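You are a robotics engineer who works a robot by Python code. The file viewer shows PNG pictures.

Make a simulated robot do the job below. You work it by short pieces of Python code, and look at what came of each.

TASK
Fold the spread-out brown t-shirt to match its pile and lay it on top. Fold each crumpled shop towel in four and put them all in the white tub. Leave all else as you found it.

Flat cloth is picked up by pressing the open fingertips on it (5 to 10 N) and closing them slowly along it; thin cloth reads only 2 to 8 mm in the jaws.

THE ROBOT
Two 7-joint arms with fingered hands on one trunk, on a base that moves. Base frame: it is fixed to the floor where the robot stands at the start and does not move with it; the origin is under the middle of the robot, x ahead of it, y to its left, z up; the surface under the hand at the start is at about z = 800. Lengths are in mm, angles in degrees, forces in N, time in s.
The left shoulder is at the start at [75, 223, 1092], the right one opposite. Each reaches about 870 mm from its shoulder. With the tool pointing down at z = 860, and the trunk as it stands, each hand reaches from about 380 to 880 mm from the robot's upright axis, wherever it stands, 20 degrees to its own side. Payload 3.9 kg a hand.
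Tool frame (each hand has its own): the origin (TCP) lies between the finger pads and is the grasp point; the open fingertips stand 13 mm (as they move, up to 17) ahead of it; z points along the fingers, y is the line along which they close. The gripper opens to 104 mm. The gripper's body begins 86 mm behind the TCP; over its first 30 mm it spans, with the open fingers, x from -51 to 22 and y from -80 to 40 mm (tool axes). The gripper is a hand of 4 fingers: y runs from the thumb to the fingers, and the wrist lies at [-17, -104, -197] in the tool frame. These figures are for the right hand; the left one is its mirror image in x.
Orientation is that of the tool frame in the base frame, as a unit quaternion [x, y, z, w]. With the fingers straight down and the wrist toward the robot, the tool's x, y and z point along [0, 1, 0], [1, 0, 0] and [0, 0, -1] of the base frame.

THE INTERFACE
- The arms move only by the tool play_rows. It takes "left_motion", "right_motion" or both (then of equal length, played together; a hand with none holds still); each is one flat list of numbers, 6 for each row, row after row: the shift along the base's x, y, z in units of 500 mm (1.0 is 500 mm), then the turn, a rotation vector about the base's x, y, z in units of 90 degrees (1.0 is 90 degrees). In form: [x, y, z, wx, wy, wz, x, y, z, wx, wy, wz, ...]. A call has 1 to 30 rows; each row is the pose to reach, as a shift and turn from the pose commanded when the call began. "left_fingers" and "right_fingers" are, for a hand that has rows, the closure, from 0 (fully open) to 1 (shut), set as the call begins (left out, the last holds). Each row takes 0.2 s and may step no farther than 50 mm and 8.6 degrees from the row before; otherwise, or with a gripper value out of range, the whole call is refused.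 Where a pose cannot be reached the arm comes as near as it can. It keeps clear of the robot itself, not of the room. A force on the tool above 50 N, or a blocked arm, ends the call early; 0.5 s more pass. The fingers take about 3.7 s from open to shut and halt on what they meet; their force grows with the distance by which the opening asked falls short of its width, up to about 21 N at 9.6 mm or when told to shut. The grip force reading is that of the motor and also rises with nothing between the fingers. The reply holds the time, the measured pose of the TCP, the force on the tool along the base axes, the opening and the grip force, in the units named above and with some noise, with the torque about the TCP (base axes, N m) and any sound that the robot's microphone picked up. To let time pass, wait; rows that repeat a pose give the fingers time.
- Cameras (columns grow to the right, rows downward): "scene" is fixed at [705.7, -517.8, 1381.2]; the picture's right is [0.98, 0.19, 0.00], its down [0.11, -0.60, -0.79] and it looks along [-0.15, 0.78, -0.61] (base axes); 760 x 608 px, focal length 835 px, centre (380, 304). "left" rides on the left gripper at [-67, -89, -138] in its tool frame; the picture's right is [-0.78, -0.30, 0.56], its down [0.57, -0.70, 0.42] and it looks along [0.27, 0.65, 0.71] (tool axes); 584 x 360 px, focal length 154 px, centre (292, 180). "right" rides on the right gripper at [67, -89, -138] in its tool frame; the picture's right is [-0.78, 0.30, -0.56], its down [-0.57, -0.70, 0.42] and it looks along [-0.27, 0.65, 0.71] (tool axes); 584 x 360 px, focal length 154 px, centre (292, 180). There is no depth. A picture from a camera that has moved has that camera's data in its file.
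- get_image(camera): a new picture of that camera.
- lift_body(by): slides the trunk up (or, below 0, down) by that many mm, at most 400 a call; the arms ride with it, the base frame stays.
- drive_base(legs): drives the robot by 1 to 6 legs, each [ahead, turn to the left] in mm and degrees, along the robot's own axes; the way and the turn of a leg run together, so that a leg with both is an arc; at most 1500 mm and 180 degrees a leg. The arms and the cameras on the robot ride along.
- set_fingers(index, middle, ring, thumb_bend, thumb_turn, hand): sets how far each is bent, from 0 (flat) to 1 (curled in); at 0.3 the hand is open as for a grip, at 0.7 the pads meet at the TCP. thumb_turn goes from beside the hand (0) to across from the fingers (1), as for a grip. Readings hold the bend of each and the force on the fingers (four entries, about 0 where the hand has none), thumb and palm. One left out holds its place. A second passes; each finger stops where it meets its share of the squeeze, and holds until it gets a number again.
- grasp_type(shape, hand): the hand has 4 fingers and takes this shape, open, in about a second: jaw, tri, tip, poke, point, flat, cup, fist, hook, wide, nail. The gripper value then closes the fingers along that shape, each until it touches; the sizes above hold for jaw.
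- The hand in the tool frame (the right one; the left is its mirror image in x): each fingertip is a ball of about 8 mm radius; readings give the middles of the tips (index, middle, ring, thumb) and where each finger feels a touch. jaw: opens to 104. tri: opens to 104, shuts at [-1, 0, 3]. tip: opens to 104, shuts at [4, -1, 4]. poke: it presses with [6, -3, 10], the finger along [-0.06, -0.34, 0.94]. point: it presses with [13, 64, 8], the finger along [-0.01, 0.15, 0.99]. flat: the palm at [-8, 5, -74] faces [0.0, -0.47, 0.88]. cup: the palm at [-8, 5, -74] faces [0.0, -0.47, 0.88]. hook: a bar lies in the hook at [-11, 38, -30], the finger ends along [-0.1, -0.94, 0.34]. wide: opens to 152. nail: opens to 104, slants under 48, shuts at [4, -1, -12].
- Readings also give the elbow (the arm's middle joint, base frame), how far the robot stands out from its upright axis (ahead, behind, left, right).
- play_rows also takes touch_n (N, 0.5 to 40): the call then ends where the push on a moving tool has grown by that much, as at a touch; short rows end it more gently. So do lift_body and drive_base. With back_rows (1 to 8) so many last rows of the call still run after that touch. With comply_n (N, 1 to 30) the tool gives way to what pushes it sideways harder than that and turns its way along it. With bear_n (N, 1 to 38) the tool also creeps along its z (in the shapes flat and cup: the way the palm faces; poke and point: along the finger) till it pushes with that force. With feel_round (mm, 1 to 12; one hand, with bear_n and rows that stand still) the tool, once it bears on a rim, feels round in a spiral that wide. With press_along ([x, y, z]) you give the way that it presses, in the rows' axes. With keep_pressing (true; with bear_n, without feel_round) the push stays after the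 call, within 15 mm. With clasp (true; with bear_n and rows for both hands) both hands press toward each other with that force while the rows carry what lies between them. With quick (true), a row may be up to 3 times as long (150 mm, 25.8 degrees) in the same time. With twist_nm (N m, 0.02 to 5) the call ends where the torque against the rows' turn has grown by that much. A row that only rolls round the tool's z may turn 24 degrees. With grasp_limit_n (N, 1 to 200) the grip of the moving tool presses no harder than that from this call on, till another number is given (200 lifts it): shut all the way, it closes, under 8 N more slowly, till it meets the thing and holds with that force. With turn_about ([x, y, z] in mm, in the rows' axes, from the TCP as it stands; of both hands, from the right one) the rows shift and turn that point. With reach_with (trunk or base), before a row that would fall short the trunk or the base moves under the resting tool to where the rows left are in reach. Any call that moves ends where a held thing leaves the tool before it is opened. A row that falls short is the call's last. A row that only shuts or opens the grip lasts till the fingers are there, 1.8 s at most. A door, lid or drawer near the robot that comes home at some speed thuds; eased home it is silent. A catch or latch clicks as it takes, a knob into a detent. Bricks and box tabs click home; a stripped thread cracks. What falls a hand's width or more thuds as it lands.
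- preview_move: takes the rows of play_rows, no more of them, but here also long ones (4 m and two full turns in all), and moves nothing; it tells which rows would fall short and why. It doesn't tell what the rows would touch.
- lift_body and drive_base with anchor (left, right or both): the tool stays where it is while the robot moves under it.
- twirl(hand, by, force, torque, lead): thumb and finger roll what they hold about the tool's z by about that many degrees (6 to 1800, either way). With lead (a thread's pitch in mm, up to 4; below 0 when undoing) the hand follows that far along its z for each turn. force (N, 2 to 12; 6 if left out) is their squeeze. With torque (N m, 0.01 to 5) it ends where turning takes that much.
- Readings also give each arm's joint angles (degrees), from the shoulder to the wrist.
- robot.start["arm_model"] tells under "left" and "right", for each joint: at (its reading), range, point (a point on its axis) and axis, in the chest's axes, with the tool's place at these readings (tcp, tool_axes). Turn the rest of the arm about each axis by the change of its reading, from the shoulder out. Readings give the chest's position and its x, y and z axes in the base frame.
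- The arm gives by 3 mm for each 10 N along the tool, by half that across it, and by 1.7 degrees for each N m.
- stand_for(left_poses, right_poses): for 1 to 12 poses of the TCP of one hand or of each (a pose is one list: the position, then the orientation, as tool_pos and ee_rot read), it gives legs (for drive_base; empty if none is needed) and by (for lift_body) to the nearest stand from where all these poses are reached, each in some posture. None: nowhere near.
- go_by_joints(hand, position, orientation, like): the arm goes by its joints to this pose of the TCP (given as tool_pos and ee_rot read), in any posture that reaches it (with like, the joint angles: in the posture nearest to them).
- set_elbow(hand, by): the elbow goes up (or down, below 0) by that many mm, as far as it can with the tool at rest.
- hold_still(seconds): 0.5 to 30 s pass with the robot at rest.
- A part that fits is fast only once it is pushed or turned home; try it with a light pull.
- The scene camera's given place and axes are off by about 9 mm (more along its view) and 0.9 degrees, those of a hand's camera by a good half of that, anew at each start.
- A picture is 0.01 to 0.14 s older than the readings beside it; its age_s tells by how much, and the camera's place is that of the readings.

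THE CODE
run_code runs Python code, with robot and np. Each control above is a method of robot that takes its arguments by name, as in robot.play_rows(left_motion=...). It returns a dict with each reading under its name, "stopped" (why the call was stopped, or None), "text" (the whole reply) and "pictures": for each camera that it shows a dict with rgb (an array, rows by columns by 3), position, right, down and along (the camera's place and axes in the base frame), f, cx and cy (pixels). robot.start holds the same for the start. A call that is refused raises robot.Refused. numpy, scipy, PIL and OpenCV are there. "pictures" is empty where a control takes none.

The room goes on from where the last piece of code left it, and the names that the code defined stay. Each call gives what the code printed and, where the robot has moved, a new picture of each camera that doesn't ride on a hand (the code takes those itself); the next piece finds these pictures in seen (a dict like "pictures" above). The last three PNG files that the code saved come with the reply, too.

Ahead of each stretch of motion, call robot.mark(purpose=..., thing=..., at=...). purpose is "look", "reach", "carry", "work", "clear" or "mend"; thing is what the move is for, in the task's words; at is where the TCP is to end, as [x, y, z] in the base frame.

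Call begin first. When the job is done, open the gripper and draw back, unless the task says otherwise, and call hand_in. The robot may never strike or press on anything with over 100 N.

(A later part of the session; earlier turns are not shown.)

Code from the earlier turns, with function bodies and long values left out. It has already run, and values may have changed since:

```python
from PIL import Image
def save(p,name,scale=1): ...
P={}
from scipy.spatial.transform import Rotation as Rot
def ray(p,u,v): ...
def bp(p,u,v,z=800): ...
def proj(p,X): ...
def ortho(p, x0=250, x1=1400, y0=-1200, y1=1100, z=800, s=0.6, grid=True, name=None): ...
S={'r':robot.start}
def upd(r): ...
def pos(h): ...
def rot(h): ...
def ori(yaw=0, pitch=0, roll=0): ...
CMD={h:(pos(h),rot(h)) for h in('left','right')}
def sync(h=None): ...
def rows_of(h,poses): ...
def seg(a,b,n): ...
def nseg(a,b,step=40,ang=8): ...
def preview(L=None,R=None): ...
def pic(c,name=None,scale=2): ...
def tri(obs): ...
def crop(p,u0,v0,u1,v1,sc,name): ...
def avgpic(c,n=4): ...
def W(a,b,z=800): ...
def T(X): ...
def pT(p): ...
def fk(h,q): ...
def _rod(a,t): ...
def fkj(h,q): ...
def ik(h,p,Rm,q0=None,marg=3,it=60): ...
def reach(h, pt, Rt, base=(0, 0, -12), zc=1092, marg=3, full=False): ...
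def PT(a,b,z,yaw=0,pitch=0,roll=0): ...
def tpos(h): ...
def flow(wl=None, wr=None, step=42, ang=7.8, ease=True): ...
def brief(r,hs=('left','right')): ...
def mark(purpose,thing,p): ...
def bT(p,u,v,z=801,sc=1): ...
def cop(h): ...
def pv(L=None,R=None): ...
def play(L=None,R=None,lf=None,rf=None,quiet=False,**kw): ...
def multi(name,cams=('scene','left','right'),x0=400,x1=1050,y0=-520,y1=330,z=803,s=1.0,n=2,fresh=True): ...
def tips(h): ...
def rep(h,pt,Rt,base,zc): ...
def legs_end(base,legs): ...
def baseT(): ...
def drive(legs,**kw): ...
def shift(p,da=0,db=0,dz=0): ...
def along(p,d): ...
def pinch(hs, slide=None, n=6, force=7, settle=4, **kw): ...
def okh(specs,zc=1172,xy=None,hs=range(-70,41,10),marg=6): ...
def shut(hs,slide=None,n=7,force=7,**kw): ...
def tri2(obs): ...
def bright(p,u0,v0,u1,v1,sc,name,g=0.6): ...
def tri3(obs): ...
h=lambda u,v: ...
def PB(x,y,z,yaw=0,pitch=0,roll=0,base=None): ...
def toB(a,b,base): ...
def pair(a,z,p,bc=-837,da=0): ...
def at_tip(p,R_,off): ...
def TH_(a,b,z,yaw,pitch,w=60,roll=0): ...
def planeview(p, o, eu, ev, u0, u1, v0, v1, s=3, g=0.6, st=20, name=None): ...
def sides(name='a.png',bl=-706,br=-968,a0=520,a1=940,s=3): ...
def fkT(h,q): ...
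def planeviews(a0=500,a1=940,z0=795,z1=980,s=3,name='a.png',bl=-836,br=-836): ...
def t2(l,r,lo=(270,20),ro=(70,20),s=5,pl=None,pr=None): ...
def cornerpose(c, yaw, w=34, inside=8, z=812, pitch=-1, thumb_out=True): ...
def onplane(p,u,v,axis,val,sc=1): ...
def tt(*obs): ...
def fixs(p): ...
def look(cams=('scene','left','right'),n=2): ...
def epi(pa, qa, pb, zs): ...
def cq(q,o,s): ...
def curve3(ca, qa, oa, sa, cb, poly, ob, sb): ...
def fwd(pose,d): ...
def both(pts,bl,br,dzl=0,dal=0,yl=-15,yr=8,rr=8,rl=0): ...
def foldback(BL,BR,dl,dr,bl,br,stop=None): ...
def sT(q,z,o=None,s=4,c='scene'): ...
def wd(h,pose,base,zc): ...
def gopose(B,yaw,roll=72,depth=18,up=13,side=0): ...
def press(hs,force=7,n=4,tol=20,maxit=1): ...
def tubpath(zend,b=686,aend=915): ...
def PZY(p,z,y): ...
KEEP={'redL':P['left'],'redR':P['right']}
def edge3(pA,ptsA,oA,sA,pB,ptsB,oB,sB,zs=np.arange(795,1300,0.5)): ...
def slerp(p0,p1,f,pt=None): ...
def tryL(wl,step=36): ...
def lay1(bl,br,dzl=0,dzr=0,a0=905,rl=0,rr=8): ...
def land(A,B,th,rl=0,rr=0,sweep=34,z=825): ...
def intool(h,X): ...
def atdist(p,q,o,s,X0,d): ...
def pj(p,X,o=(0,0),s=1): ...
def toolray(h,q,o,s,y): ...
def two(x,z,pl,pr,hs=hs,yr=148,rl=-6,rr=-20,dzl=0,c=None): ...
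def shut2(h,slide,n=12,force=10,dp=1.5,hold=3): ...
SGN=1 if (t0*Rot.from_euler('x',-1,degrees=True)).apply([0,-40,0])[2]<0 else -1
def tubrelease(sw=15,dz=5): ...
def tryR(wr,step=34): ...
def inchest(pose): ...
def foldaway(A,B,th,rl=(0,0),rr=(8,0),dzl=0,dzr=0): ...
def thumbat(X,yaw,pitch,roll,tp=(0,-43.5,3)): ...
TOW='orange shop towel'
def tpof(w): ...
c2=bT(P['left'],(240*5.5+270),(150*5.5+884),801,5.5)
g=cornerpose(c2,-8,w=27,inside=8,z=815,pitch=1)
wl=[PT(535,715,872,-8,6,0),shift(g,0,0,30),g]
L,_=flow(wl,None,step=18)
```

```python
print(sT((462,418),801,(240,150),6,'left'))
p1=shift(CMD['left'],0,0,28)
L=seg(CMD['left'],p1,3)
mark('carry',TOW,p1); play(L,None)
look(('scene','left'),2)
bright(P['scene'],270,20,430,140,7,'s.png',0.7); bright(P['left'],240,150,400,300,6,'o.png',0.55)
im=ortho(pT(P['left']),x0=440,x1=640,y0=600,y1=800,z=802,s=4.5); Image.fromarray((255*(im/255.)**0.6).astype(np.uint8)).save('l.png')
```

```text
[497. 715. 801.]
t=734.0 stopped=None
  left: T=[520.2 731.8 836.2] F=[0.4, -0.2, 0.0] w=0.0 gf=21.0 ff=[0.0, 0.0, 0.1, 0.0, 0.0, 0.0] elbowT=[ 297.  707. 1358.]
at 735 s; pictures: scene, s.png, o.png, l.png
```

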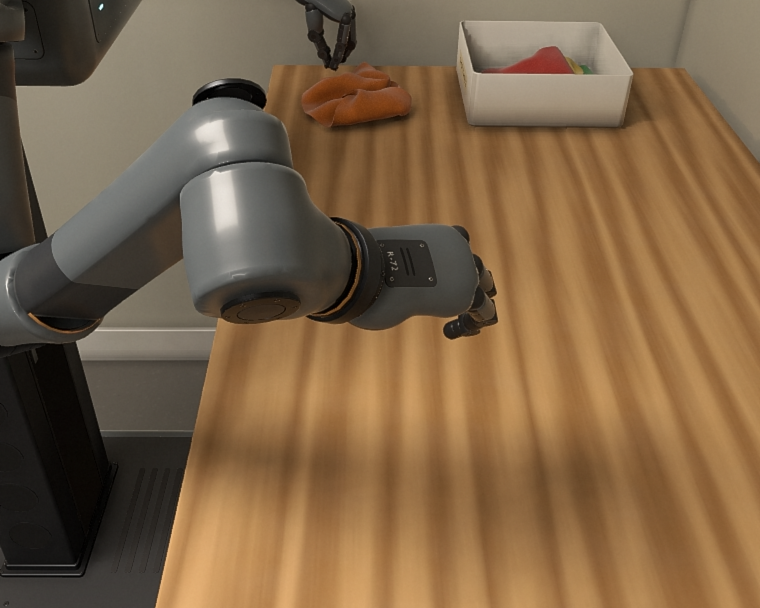

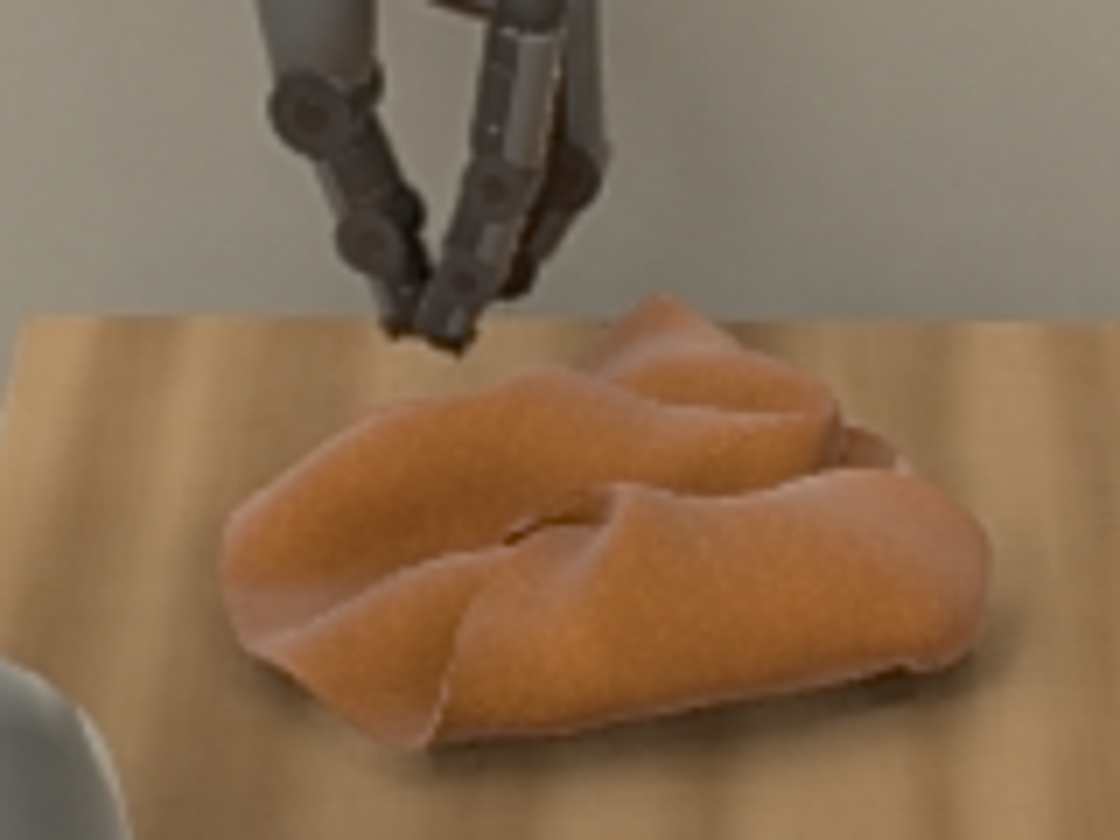

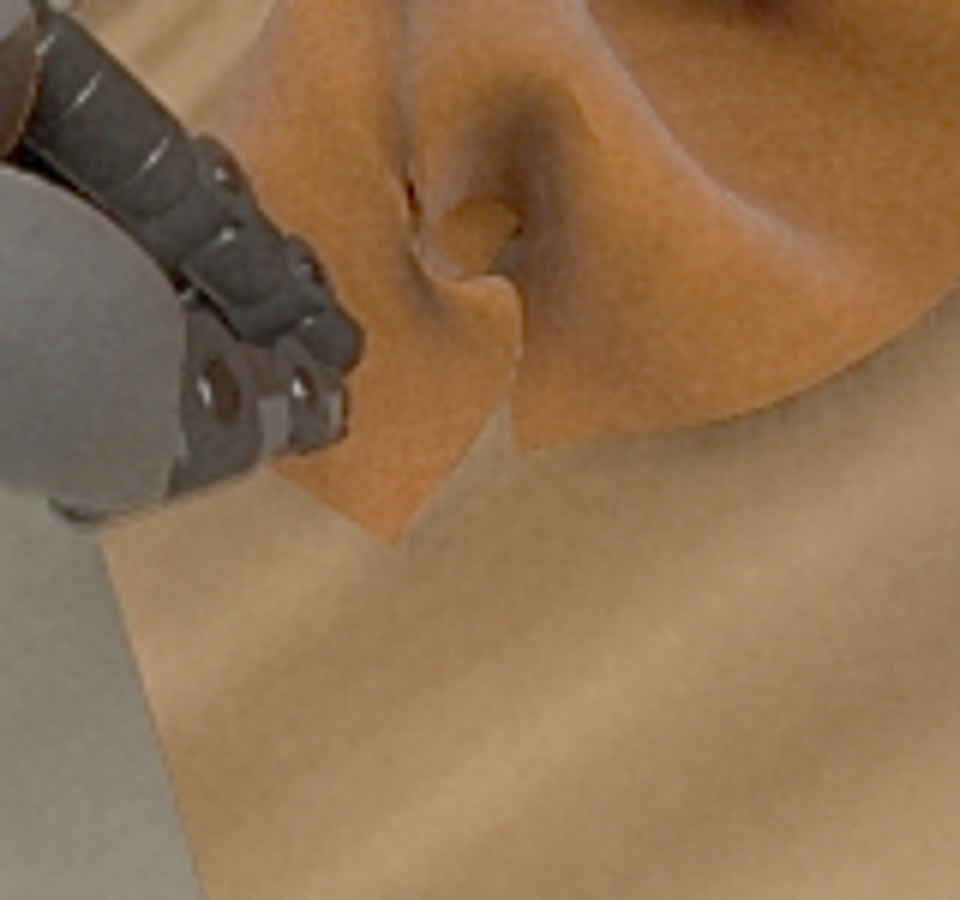

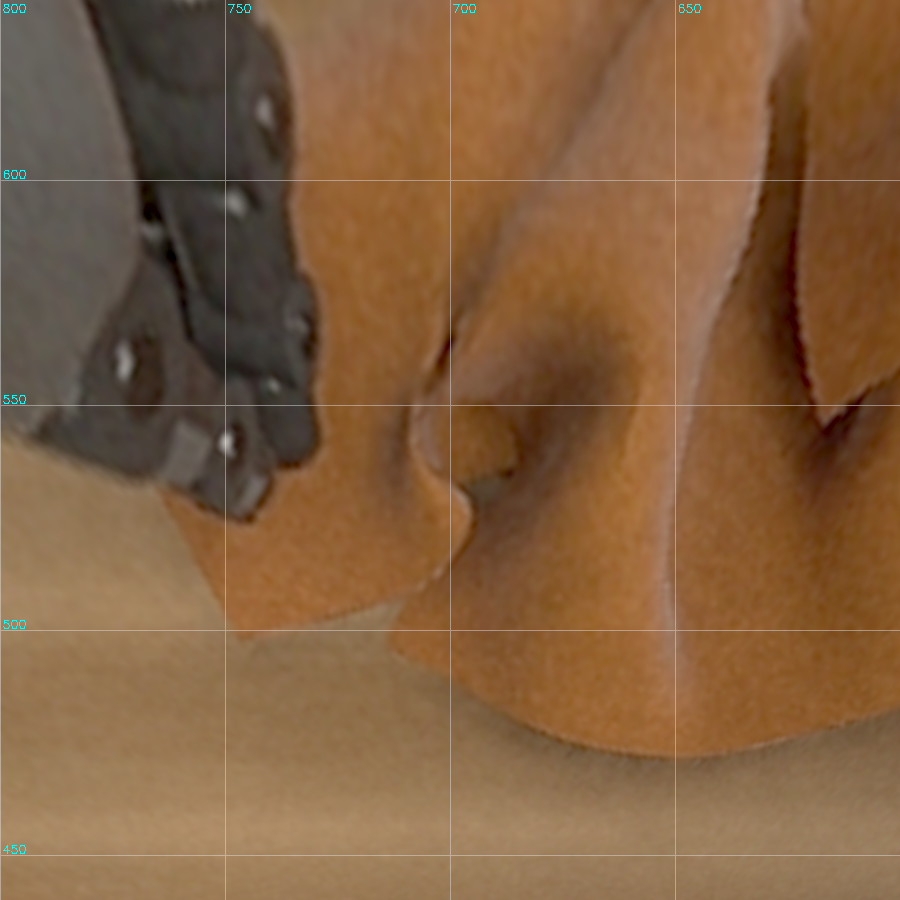

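```python
g=cornerpose((498,746),-14,w=34,inside=10,z=815,pitch=-2.5)
L=[shift(slerp(CMD['left'],g,f),0,0,dz) for f,dz in [(0.25,5),(0.5,10),(0.75,14),(1,18),(1,13),(1,7),(1,0)]]
print([np.round(T(p[0])) for p in L])
if pv(L,None):
    mark('mend',TOW,g); play(L,None,lf=0.67)
    press(['left'],8,tol=14,maxit=2)
look(('scene','left'),2)
bright(P['scene'],270,20,430,140,7,'s.png',0.7); bright(P['left'],240,150,400,300,6,'o.png',0.55)
print(tips('left'))
```

```text
[array([523., 733., 836.]), array([526., 735., 836.]), array([529., 736., 834.]), array([532., 738., 833.]), array([532., 738., 828.]), array([532., 738., 822.]), array([532., 738., 815.])]
every row is in reach
t=738.5 stopped=None
  left: T=[532.  737.1 814.5] F=[0.0, 0.1, 1.5] w=34.0 gf=0.0 ff=[0.0, 0.0, 0.0, 0.0, 0.1, 0.0] elbowT=[ 289.  722. 1328.]
t=739.5 stopped=None
  left: T=[532.3 737.1 812.7] F=[0.7, 0.7, 5.6] w=34.9 gf=0.1 ff=[0.1, 0.0, 0.1, 0.1, 0.0, 0.0] elbowT=[ 289.  723. 1325.]
{'left': array([-5., 16.])}
t=740.3 stopped=None
  left: T=[532.6 737.2 812.5] F=[-0.2, -0.9, 9.7] w=34.2 gf=0.0 ff=[0.0, 0.0, 0.1, 0.0, 0.0, 0.0] elbowT=[ 288.  723. 1324.]
{'left': array([-8., 20.])}
t=741.2 stopped=None
  left: T=[532.1 737.5 812. ] F=[-0.7, -0.4, 7.0] w=35.2 gf=0.0 ff=[0.0, 0.0, 0.2, 0.0, 0.1, 0.1] elbowT=[ 288.  723. 1324.]
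{'left': array([-9., 26.])}
[[555. 723. 807.]
 [559. 742. 808.]
 [564. 763. 812.]
 [507. 744. 810.]]
at 741 s; pictures: scene, s.png, o.png
```

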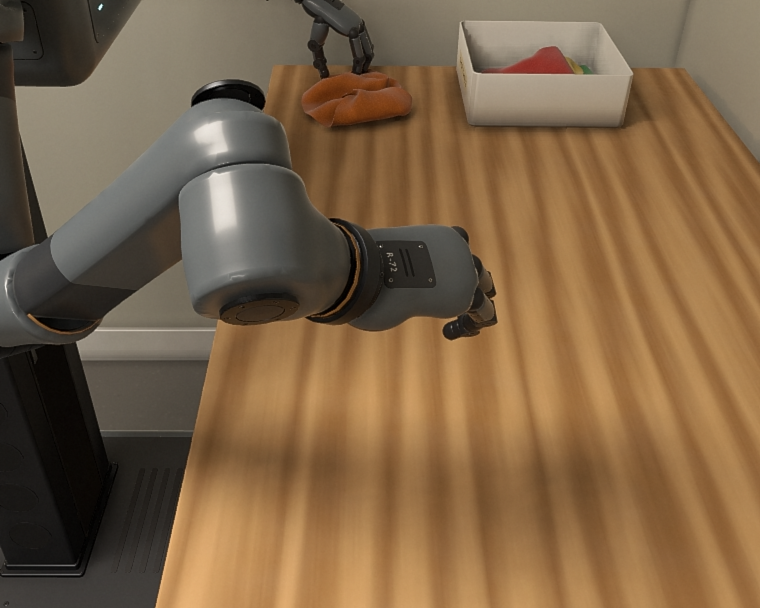

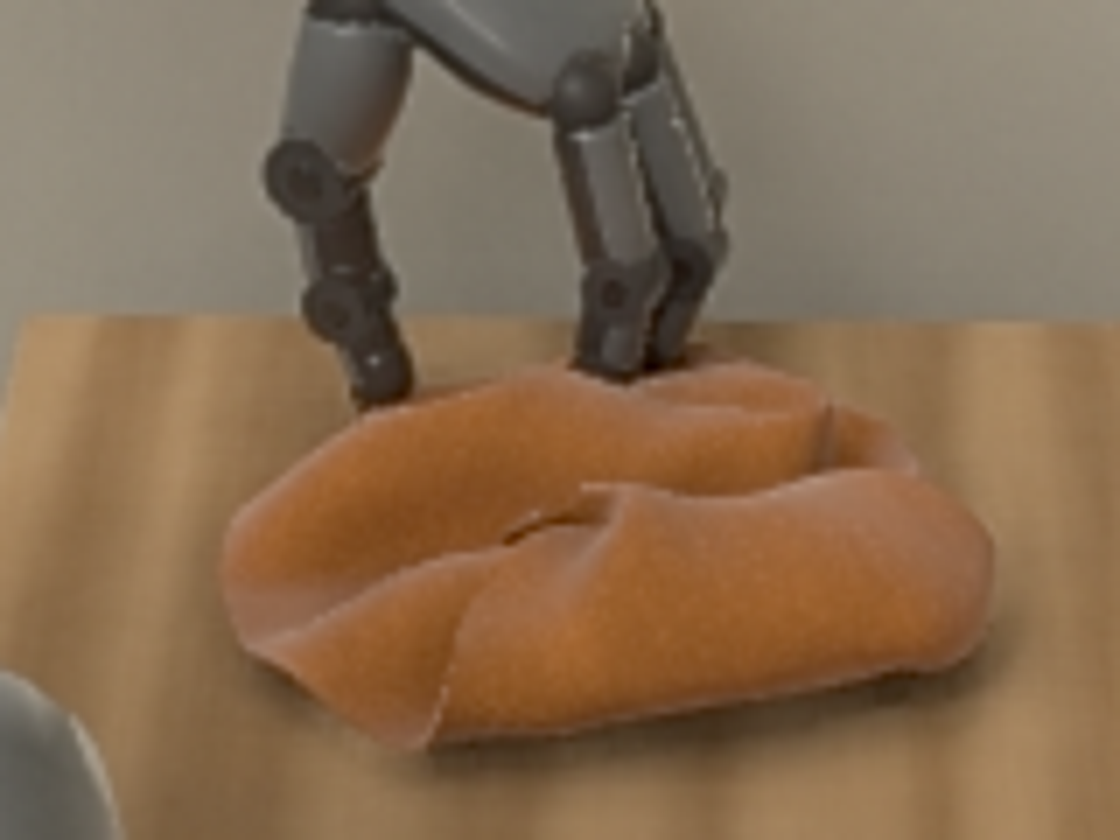

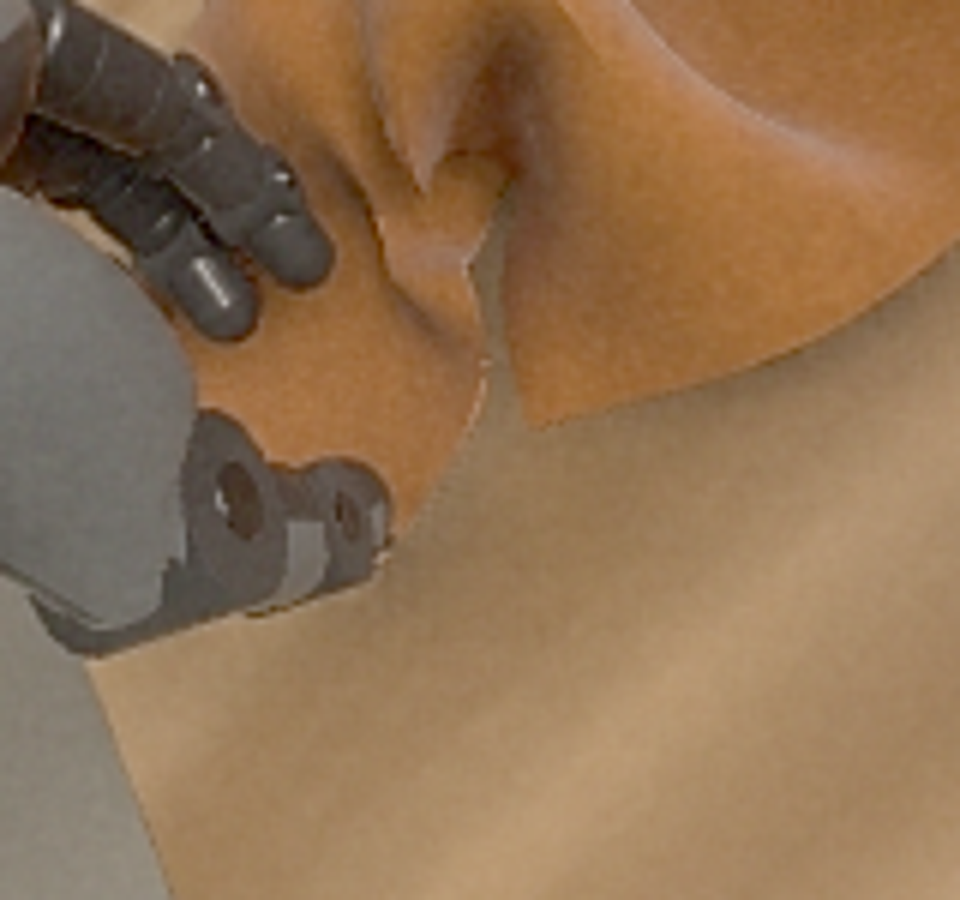

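```python
def ypr(R_):
    z=T(R_.apply([0,0,1])); y=T(R_.apply([0,1,0])); return round(np.degrees(np.arctan2(y[1],y[0])),1),round(np.degrees(np.arcsin(y[2])),2)
print(SGN,ypr(rot('left')),ypr(CMD['left'][1]),S['r']['left_fingertips'],S['r']['left_wrist_torque'])
p,R_=CMD['left']; q=(p,R_*Rot.from_euler('x',-1.1,degrees=True)); print(ypr(q[1]))
play([q]*4,None,bear_n=8); print(cop('left'),ypr(rot('left')),S['r']['left_wrist_torque'],tips('left'))
```

```text
1 (np.float64(-14.3), np.float64(-1.06)) (np.float64(-14.0), np.float64(-1.21)) [[-8.8, 25.5, 4.4], [10.8, 24.7, 3.8], [32.1, 24.4, 0.0], [0.4, -25.6, 2.5]] [-0.07, -0.18, -0.02]
(np.float64(-14.0), np.float64(-0.11))
t=742.2 stopped=None
  left: T=[532.  737.4 811.5] F=[-1.2, 0.3, 8.9] w=34.7 gf=0.0 ff=[0.0, 0.0, 0.0, 0.1, 0.0, 0.1] elbowT=[ 287.  723. 1323.]
[-9. 18.] (np.float64(-13.9), np.float64(0.32)) [-0.09, -0.16, -0.01] [[555. 723. 807.]
 [559. 742. 808.]
 [563. 763. 812.]
 [507. 744. 809.]]
at 742 s; pictures: scene
```

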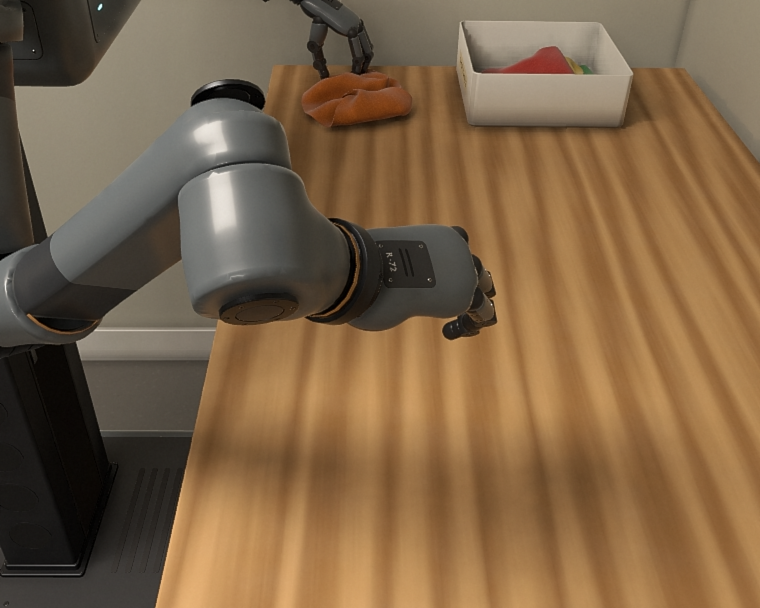

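```python
p,R_=CMD['left']; q=(p,R_*Rot.from_euler('x',-0.9,degrees=True))
r=play([q]*9,None,lf=1,bear_n=9); print(cop('left'),ypr(rot('left')),tips('left'))
look(('scene','left'),2)
bright(P['scene'],270,20,430,140,7,'s.png',0.7); bright(P['left'],240,150,400,300,6,'o.png',0.55)
```

```text
t=744.5 stopped=None
  left: T=[531.2 737.8 811.3] F=[-0.5, 0.1, 8.1] w=0.0 gf=20.6 ff=[0.0, 0.1, 0.1, 0.0, 6.0, 0.0] elbowT=[ 287.  723. 1322.]
[ 1. -5.] (np.float64(-13.9), np.float64(0.81)) [[544. 726. 808.]
 [536. 748. 807.]
 [539. 765. 811.]
 [528. 739. 807.]]
at 745 s; pictures: scene, s.png, o.png
```

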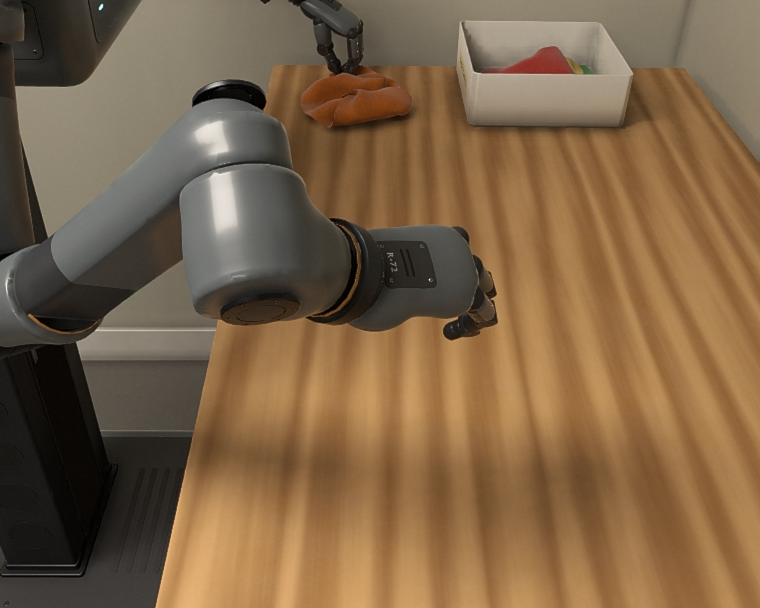

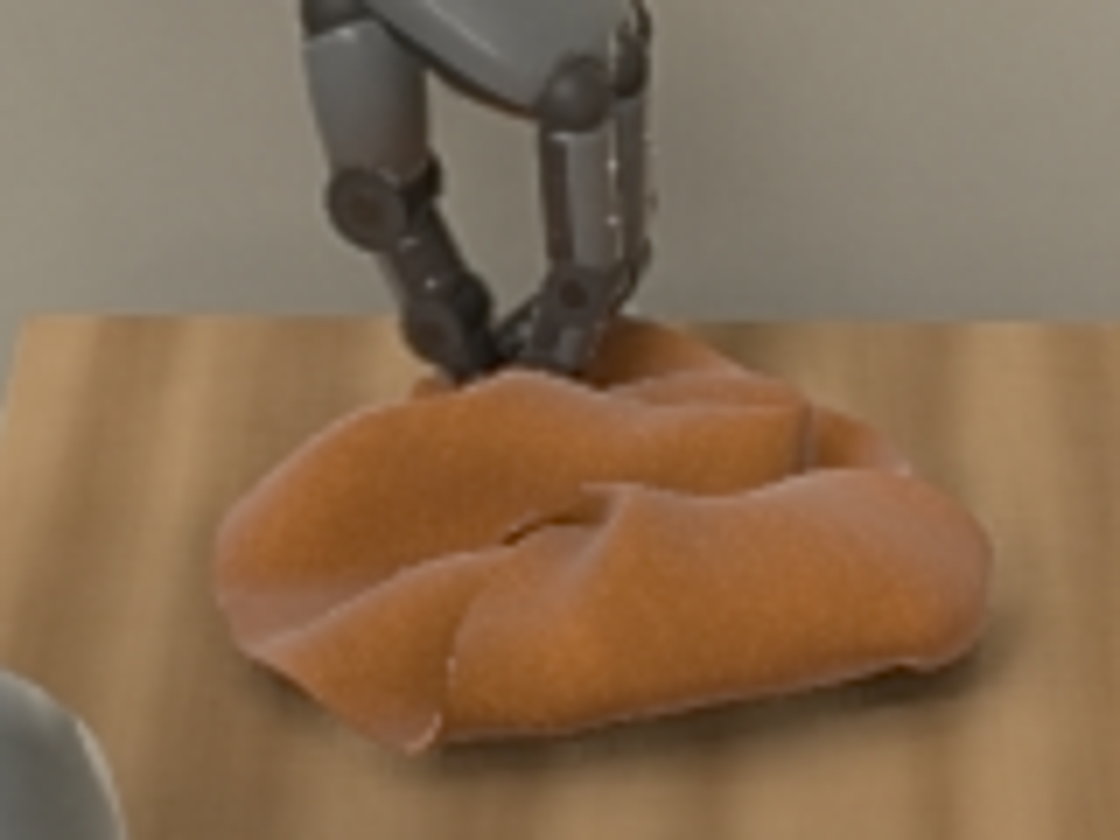

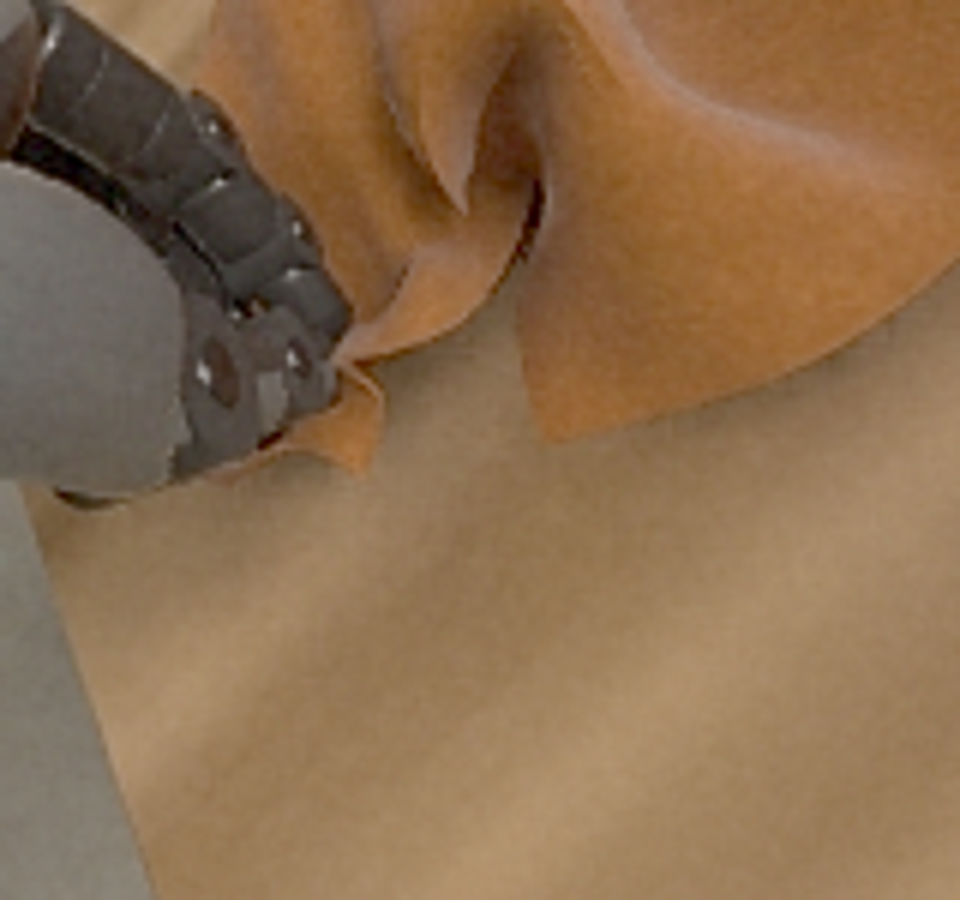

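```python
wl=[PT(533,737,835,-14,1),PT(548,725,895,-14,3)]
L,_=flow(wl,None,step=14)
if pv(L,None):
    mark('carry',TOW,L[-1]); play(L,None)
look(('scene','left'),2)
bright(P['scene'],270,0,430,140,7,'s.png',0.7); bright(P['left'],240,150,420,320,5.5,'o.png',0.55); print(S['r']['left_fingertips'])
```

```text
every row is in reach
t=746.8 stopped=None
  left: T=[548.4 724.4 894.2] F=[0.1, -0.3, -0.1] w=0.0 gf=21.4 ff=[0.1, 0.0, 0.1, 0.0, 0.1, 0.0] elbowT=[ 303.  681. 1398.]
[[-8.0, 10.1, 3.0], [10.8, 2.1, 2.9], [31.0, 3.5, -1.0], [-0.5, 2.9, 1.1]]
at 747 s; pictures: scene, s.png, o.png
```

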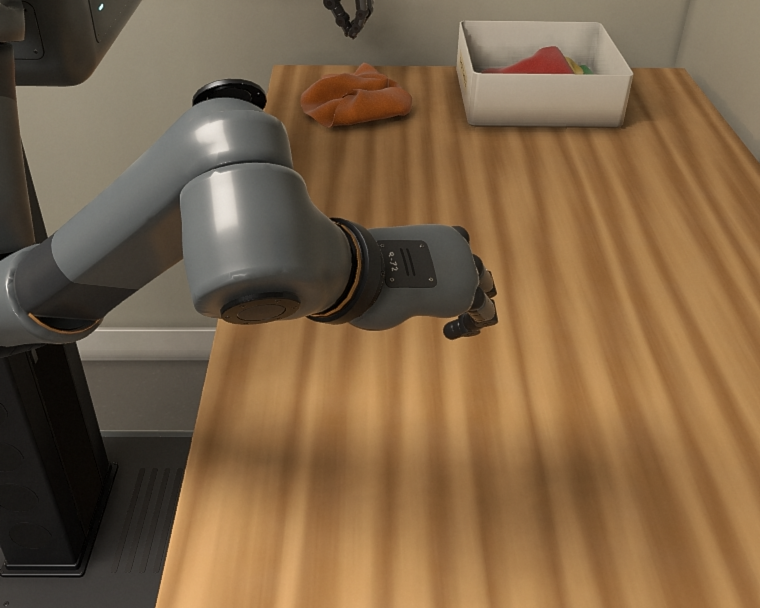

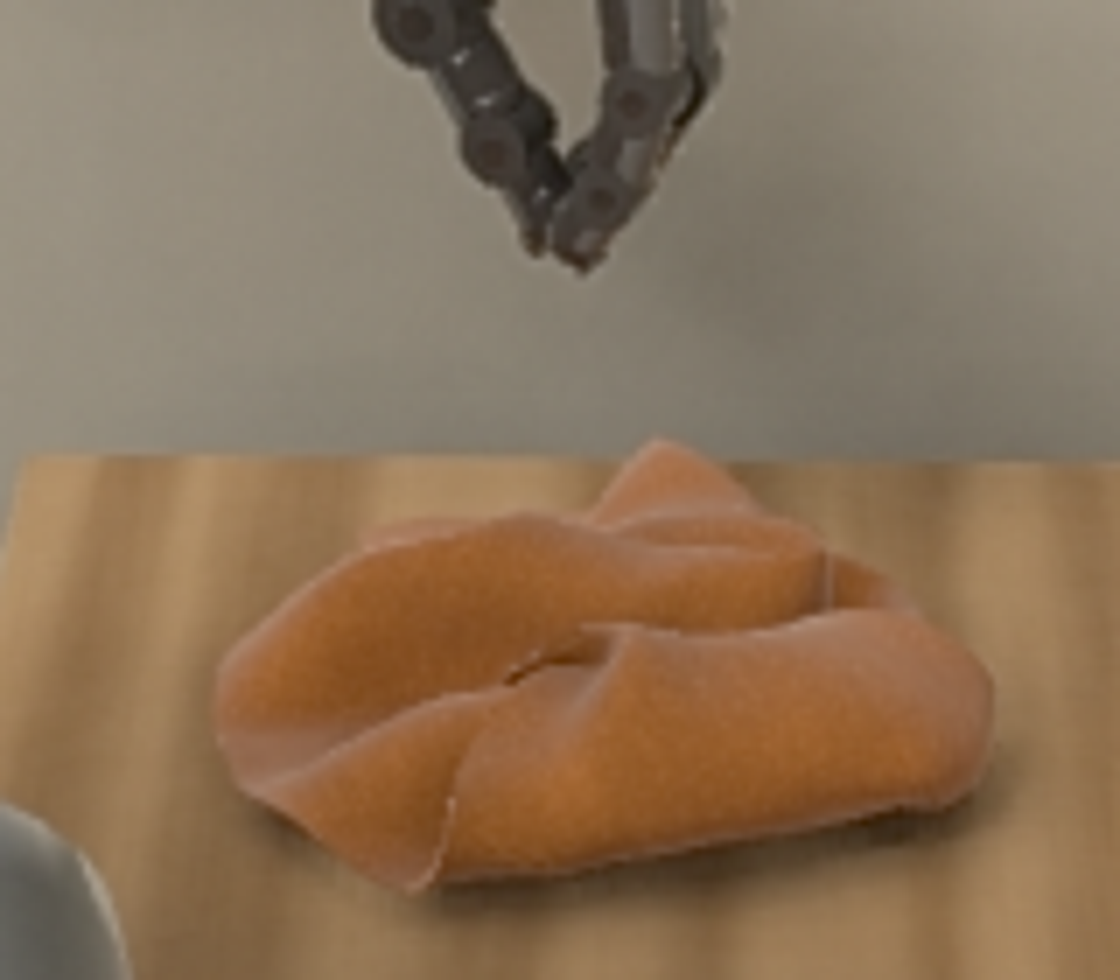

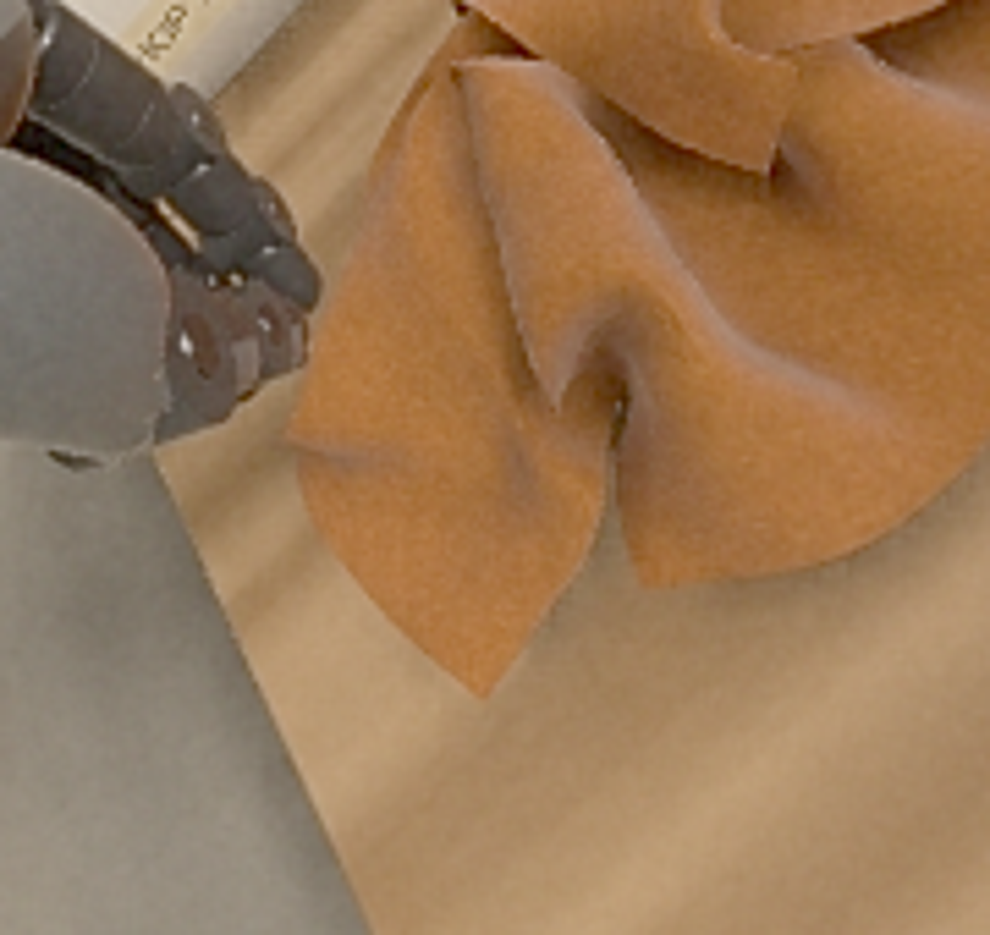

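```python
look(('left',),3); KEEP['o_f']=P['left']
im=ortho(pT(P['left']),x0=440,x1=640,y0=600,y1=800,z=802,s=4.5); Image.fromarray((255*(im/255.)**0.6).astype(np.uint8)).save('l.png')
print(sT((485,698),802,(240,150),5.5,'left'),sT((645,588),802,(240,150),5.5,'left'))
```

```text
[499. 761. 802.] [494. 714. 802.]
at 747 s; pictures: l.png
```

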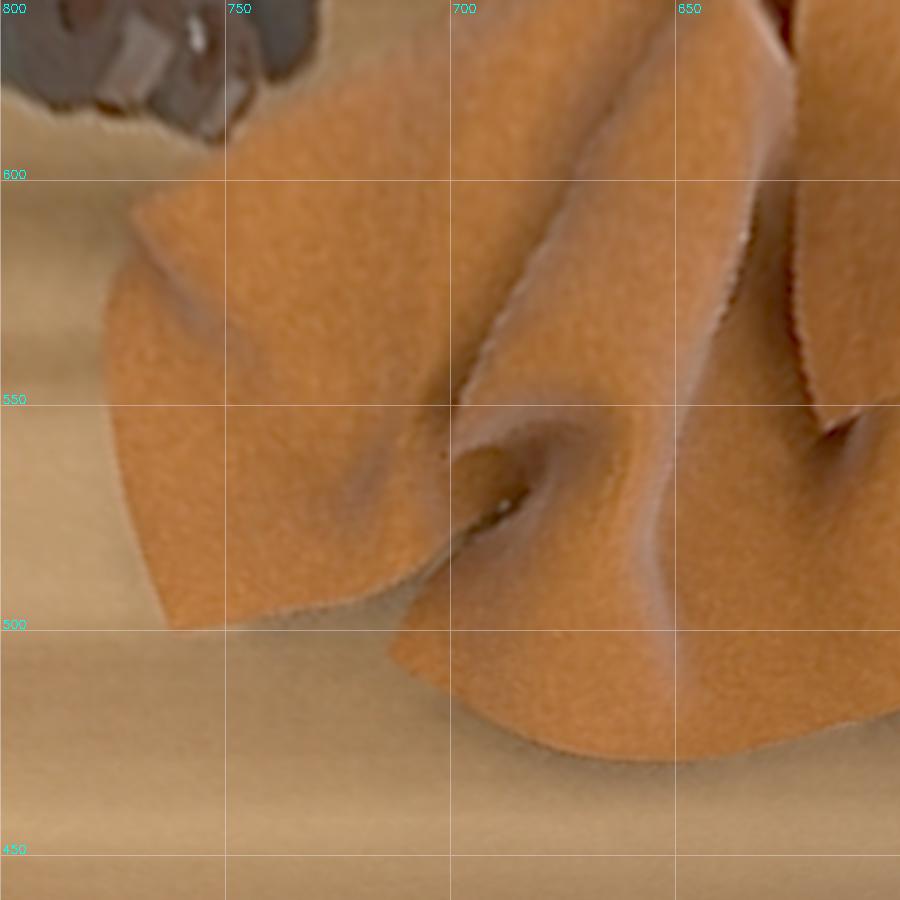

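```python
g=cornerpose((500,761),-24,w=48,inside=9,z=815,pitch=-0.6); g=PT(*T(g[0]),-24,-0.6,-1)
L=[slerp(CMD['left'],shift(g,0,0,22),f) for f in (0.15,0.35,0.55,0.75,0.9,1)]+[shift(g,0,0,13),shift(g,0,0,6),g]
print([np.round(T(p[0])) for p in L])
if pv(L,None):
    mark('mend',TOW,g); play(L,None,lf=0.55)
    press(['left'],8,tol=12,maxit=1)
look(('scene','left'),2)
bright(P['scene'],270,20,430,140,7,'s.png',0.7); bright(P['left'],240,150,400,300,6,'o.png',0.55)
print(tips('left'),ypr(rot('left')),S['r']['left_fingertips'])
```

```text
[array([546., 728., 886.]), array([544., 732., 875.]), array([542., 736., 863.]), array([540., 739., 851.]), array([539., 742., 843.]), array([537., 744., 837.]), array([537., 744., 828.]), array([537., 744., 821.]), array([537., 744., 815.])]
every row is in reach
t=749.1 stopped=None
  left: T=[538.2 744.1 814.1] F=[0.2, -0.5, 2.0] w=45.6 gf=0.1 ff=[0.0, 0.0, 0.0, 0.0, 0.0, 0.1] elbowT=[ 285.  728. 1310.]
t=750.1 stopped=None
  left: T=[538.2 743.9 813. ] F=[-0.1, 0.9, 7.4] w=47.0 gf=0.0 ff=[0.1, 0.1, 0.1, 0.1, 0.1, 0.0] elbowT=[ 284.  728. 1308.]
{'left': array([-10.,  27.])}
t=751.0 stopped=None
  left: T=[538.7 743.8 812.5] F=[-0.6, 0.1, 8.0] w=46.7 gf=0.0 ff=[0.1, 0.0, 0.1, 0.0, 0.0, 0.0] elbowT=[ 283.  729. 1306.]
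{'left': array([-9., 24.])}
[[563. 722. 809.]
 [571. 741. 809.]
 [580. 760. 813.]
 [510. 757. 809.]] (np.float64(-24.0), np.float64(0.84)) [[-10.1, 30.7, 3.7], [11.0, 30.7, 3.8], [31.6, 30.9, -0.2], [0.6, -32.0, 3.0]]
at 751 s; pictures: scene, s.png, o.png
```

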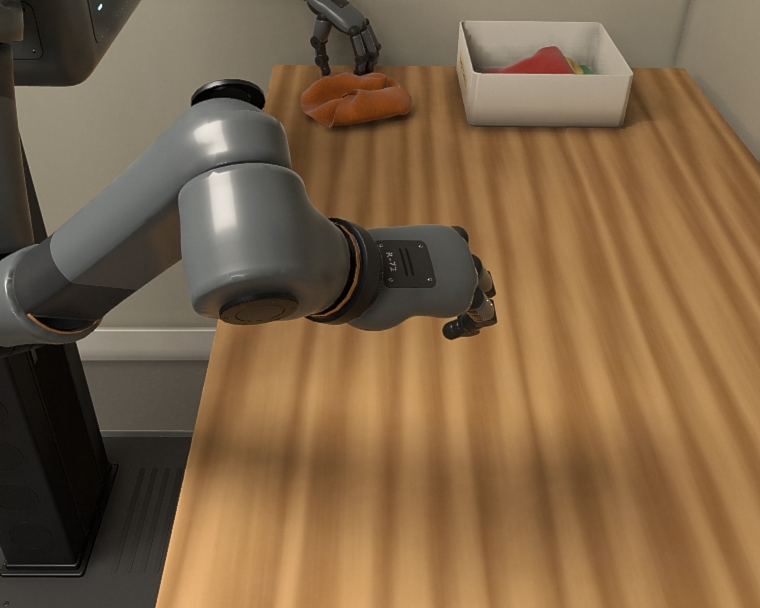

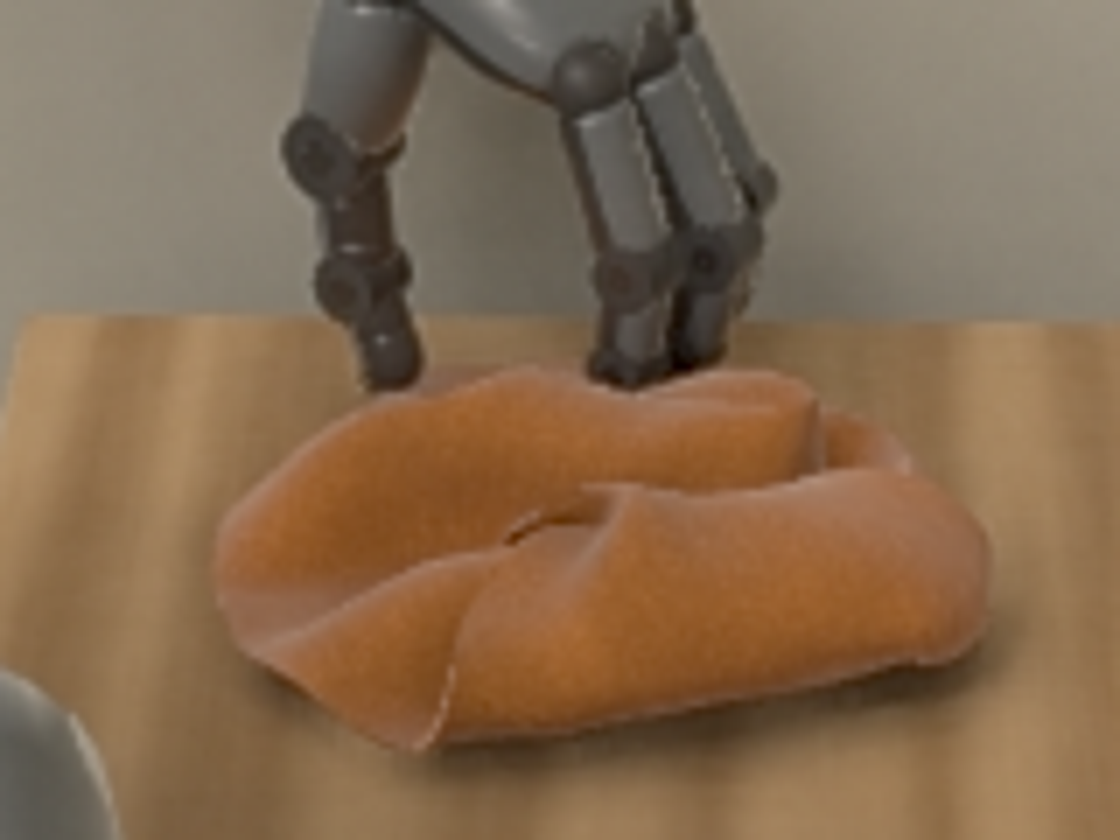

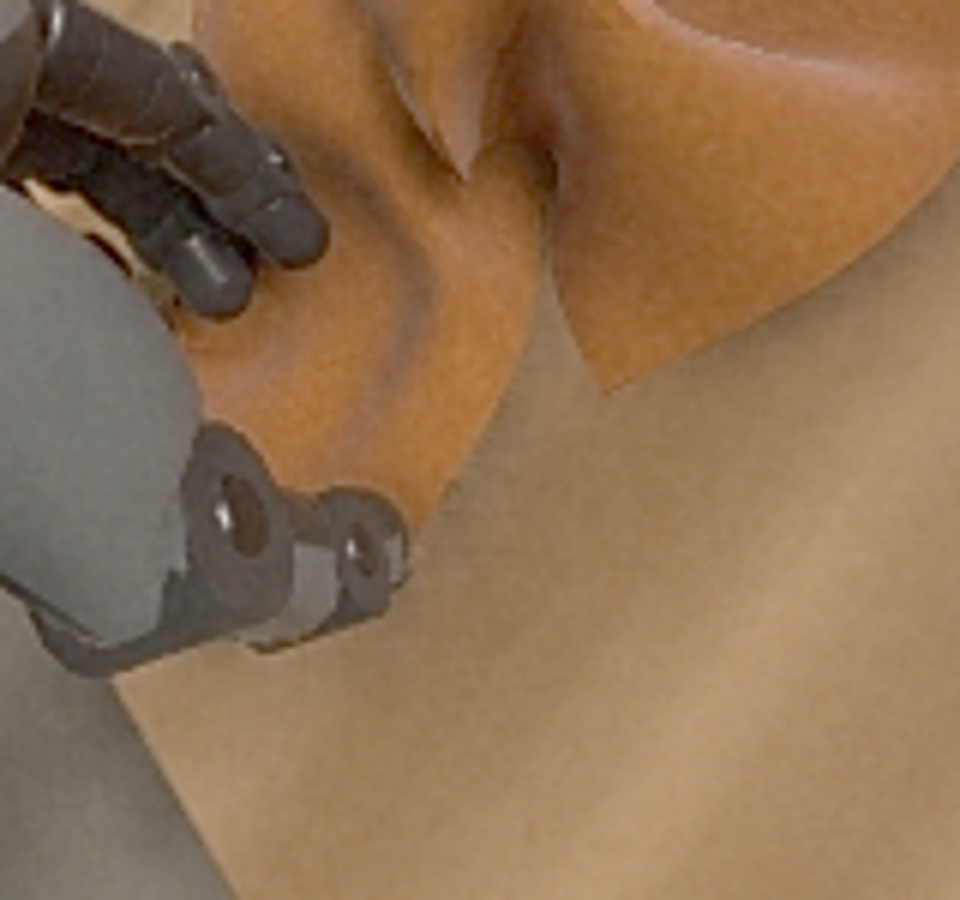

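```python
X0=tips('left')[3]; tp=(0.6,-32,3)
p1=thumbat((X0[0],X0[1],807.0),-24,5,-1,tp=tp); p2=thumbat((X0[0]-36,X0[1]-2,807.0),-24,5,-1,tp=tp); p3=thumbat((X0[0]-36,X0[1]-2,806.5),-24,-0.3,-1.5,tp=tp)
L=seg(CMD['left'],p1,2)+[p1]+seg(p1,p2,5)+seg(p2,p3,2)+[p3]*2
if pv(L,None):
    mark('work',TOW,p3); play(L,None,bear_n=6); print(cop('left'))
look(('scene','left'),2)
bright(P['scene'],270,20,430,140,7,'s.png',0.7); bright(P['left'],240,150,400,300,6,'o.png',0.55)
print(tips('left'),ypr(rot('left')),S['r']['left_fingertips'])
```

```text
every row is in reach
t=754.0 stopped=None
  left: T=[502.9 741.2 810.5] F=[1.2, -0.2, 2.8] w=41.8 gf=3.6 ff=[0.0, 0.0, 0.1, 0.0, 0.4, 0.1] elbowT=[ 290.  722. 1325.]
[-14.   3.]
[[525. 722. 807.]
 [534. 740. 807.]
 [539. 760. 810.]
 [478. 751. 809.]] (np.float64(-24.0), np.float64(-0.1)) [[-8.4, 27.8, 3.6], [11.2, 28.9, 3.5], [31.9, 25.0, -0.2], [-1.3, -26.6, 1.6]]
at 754 s; pictures: scene, s.png, o.png
```

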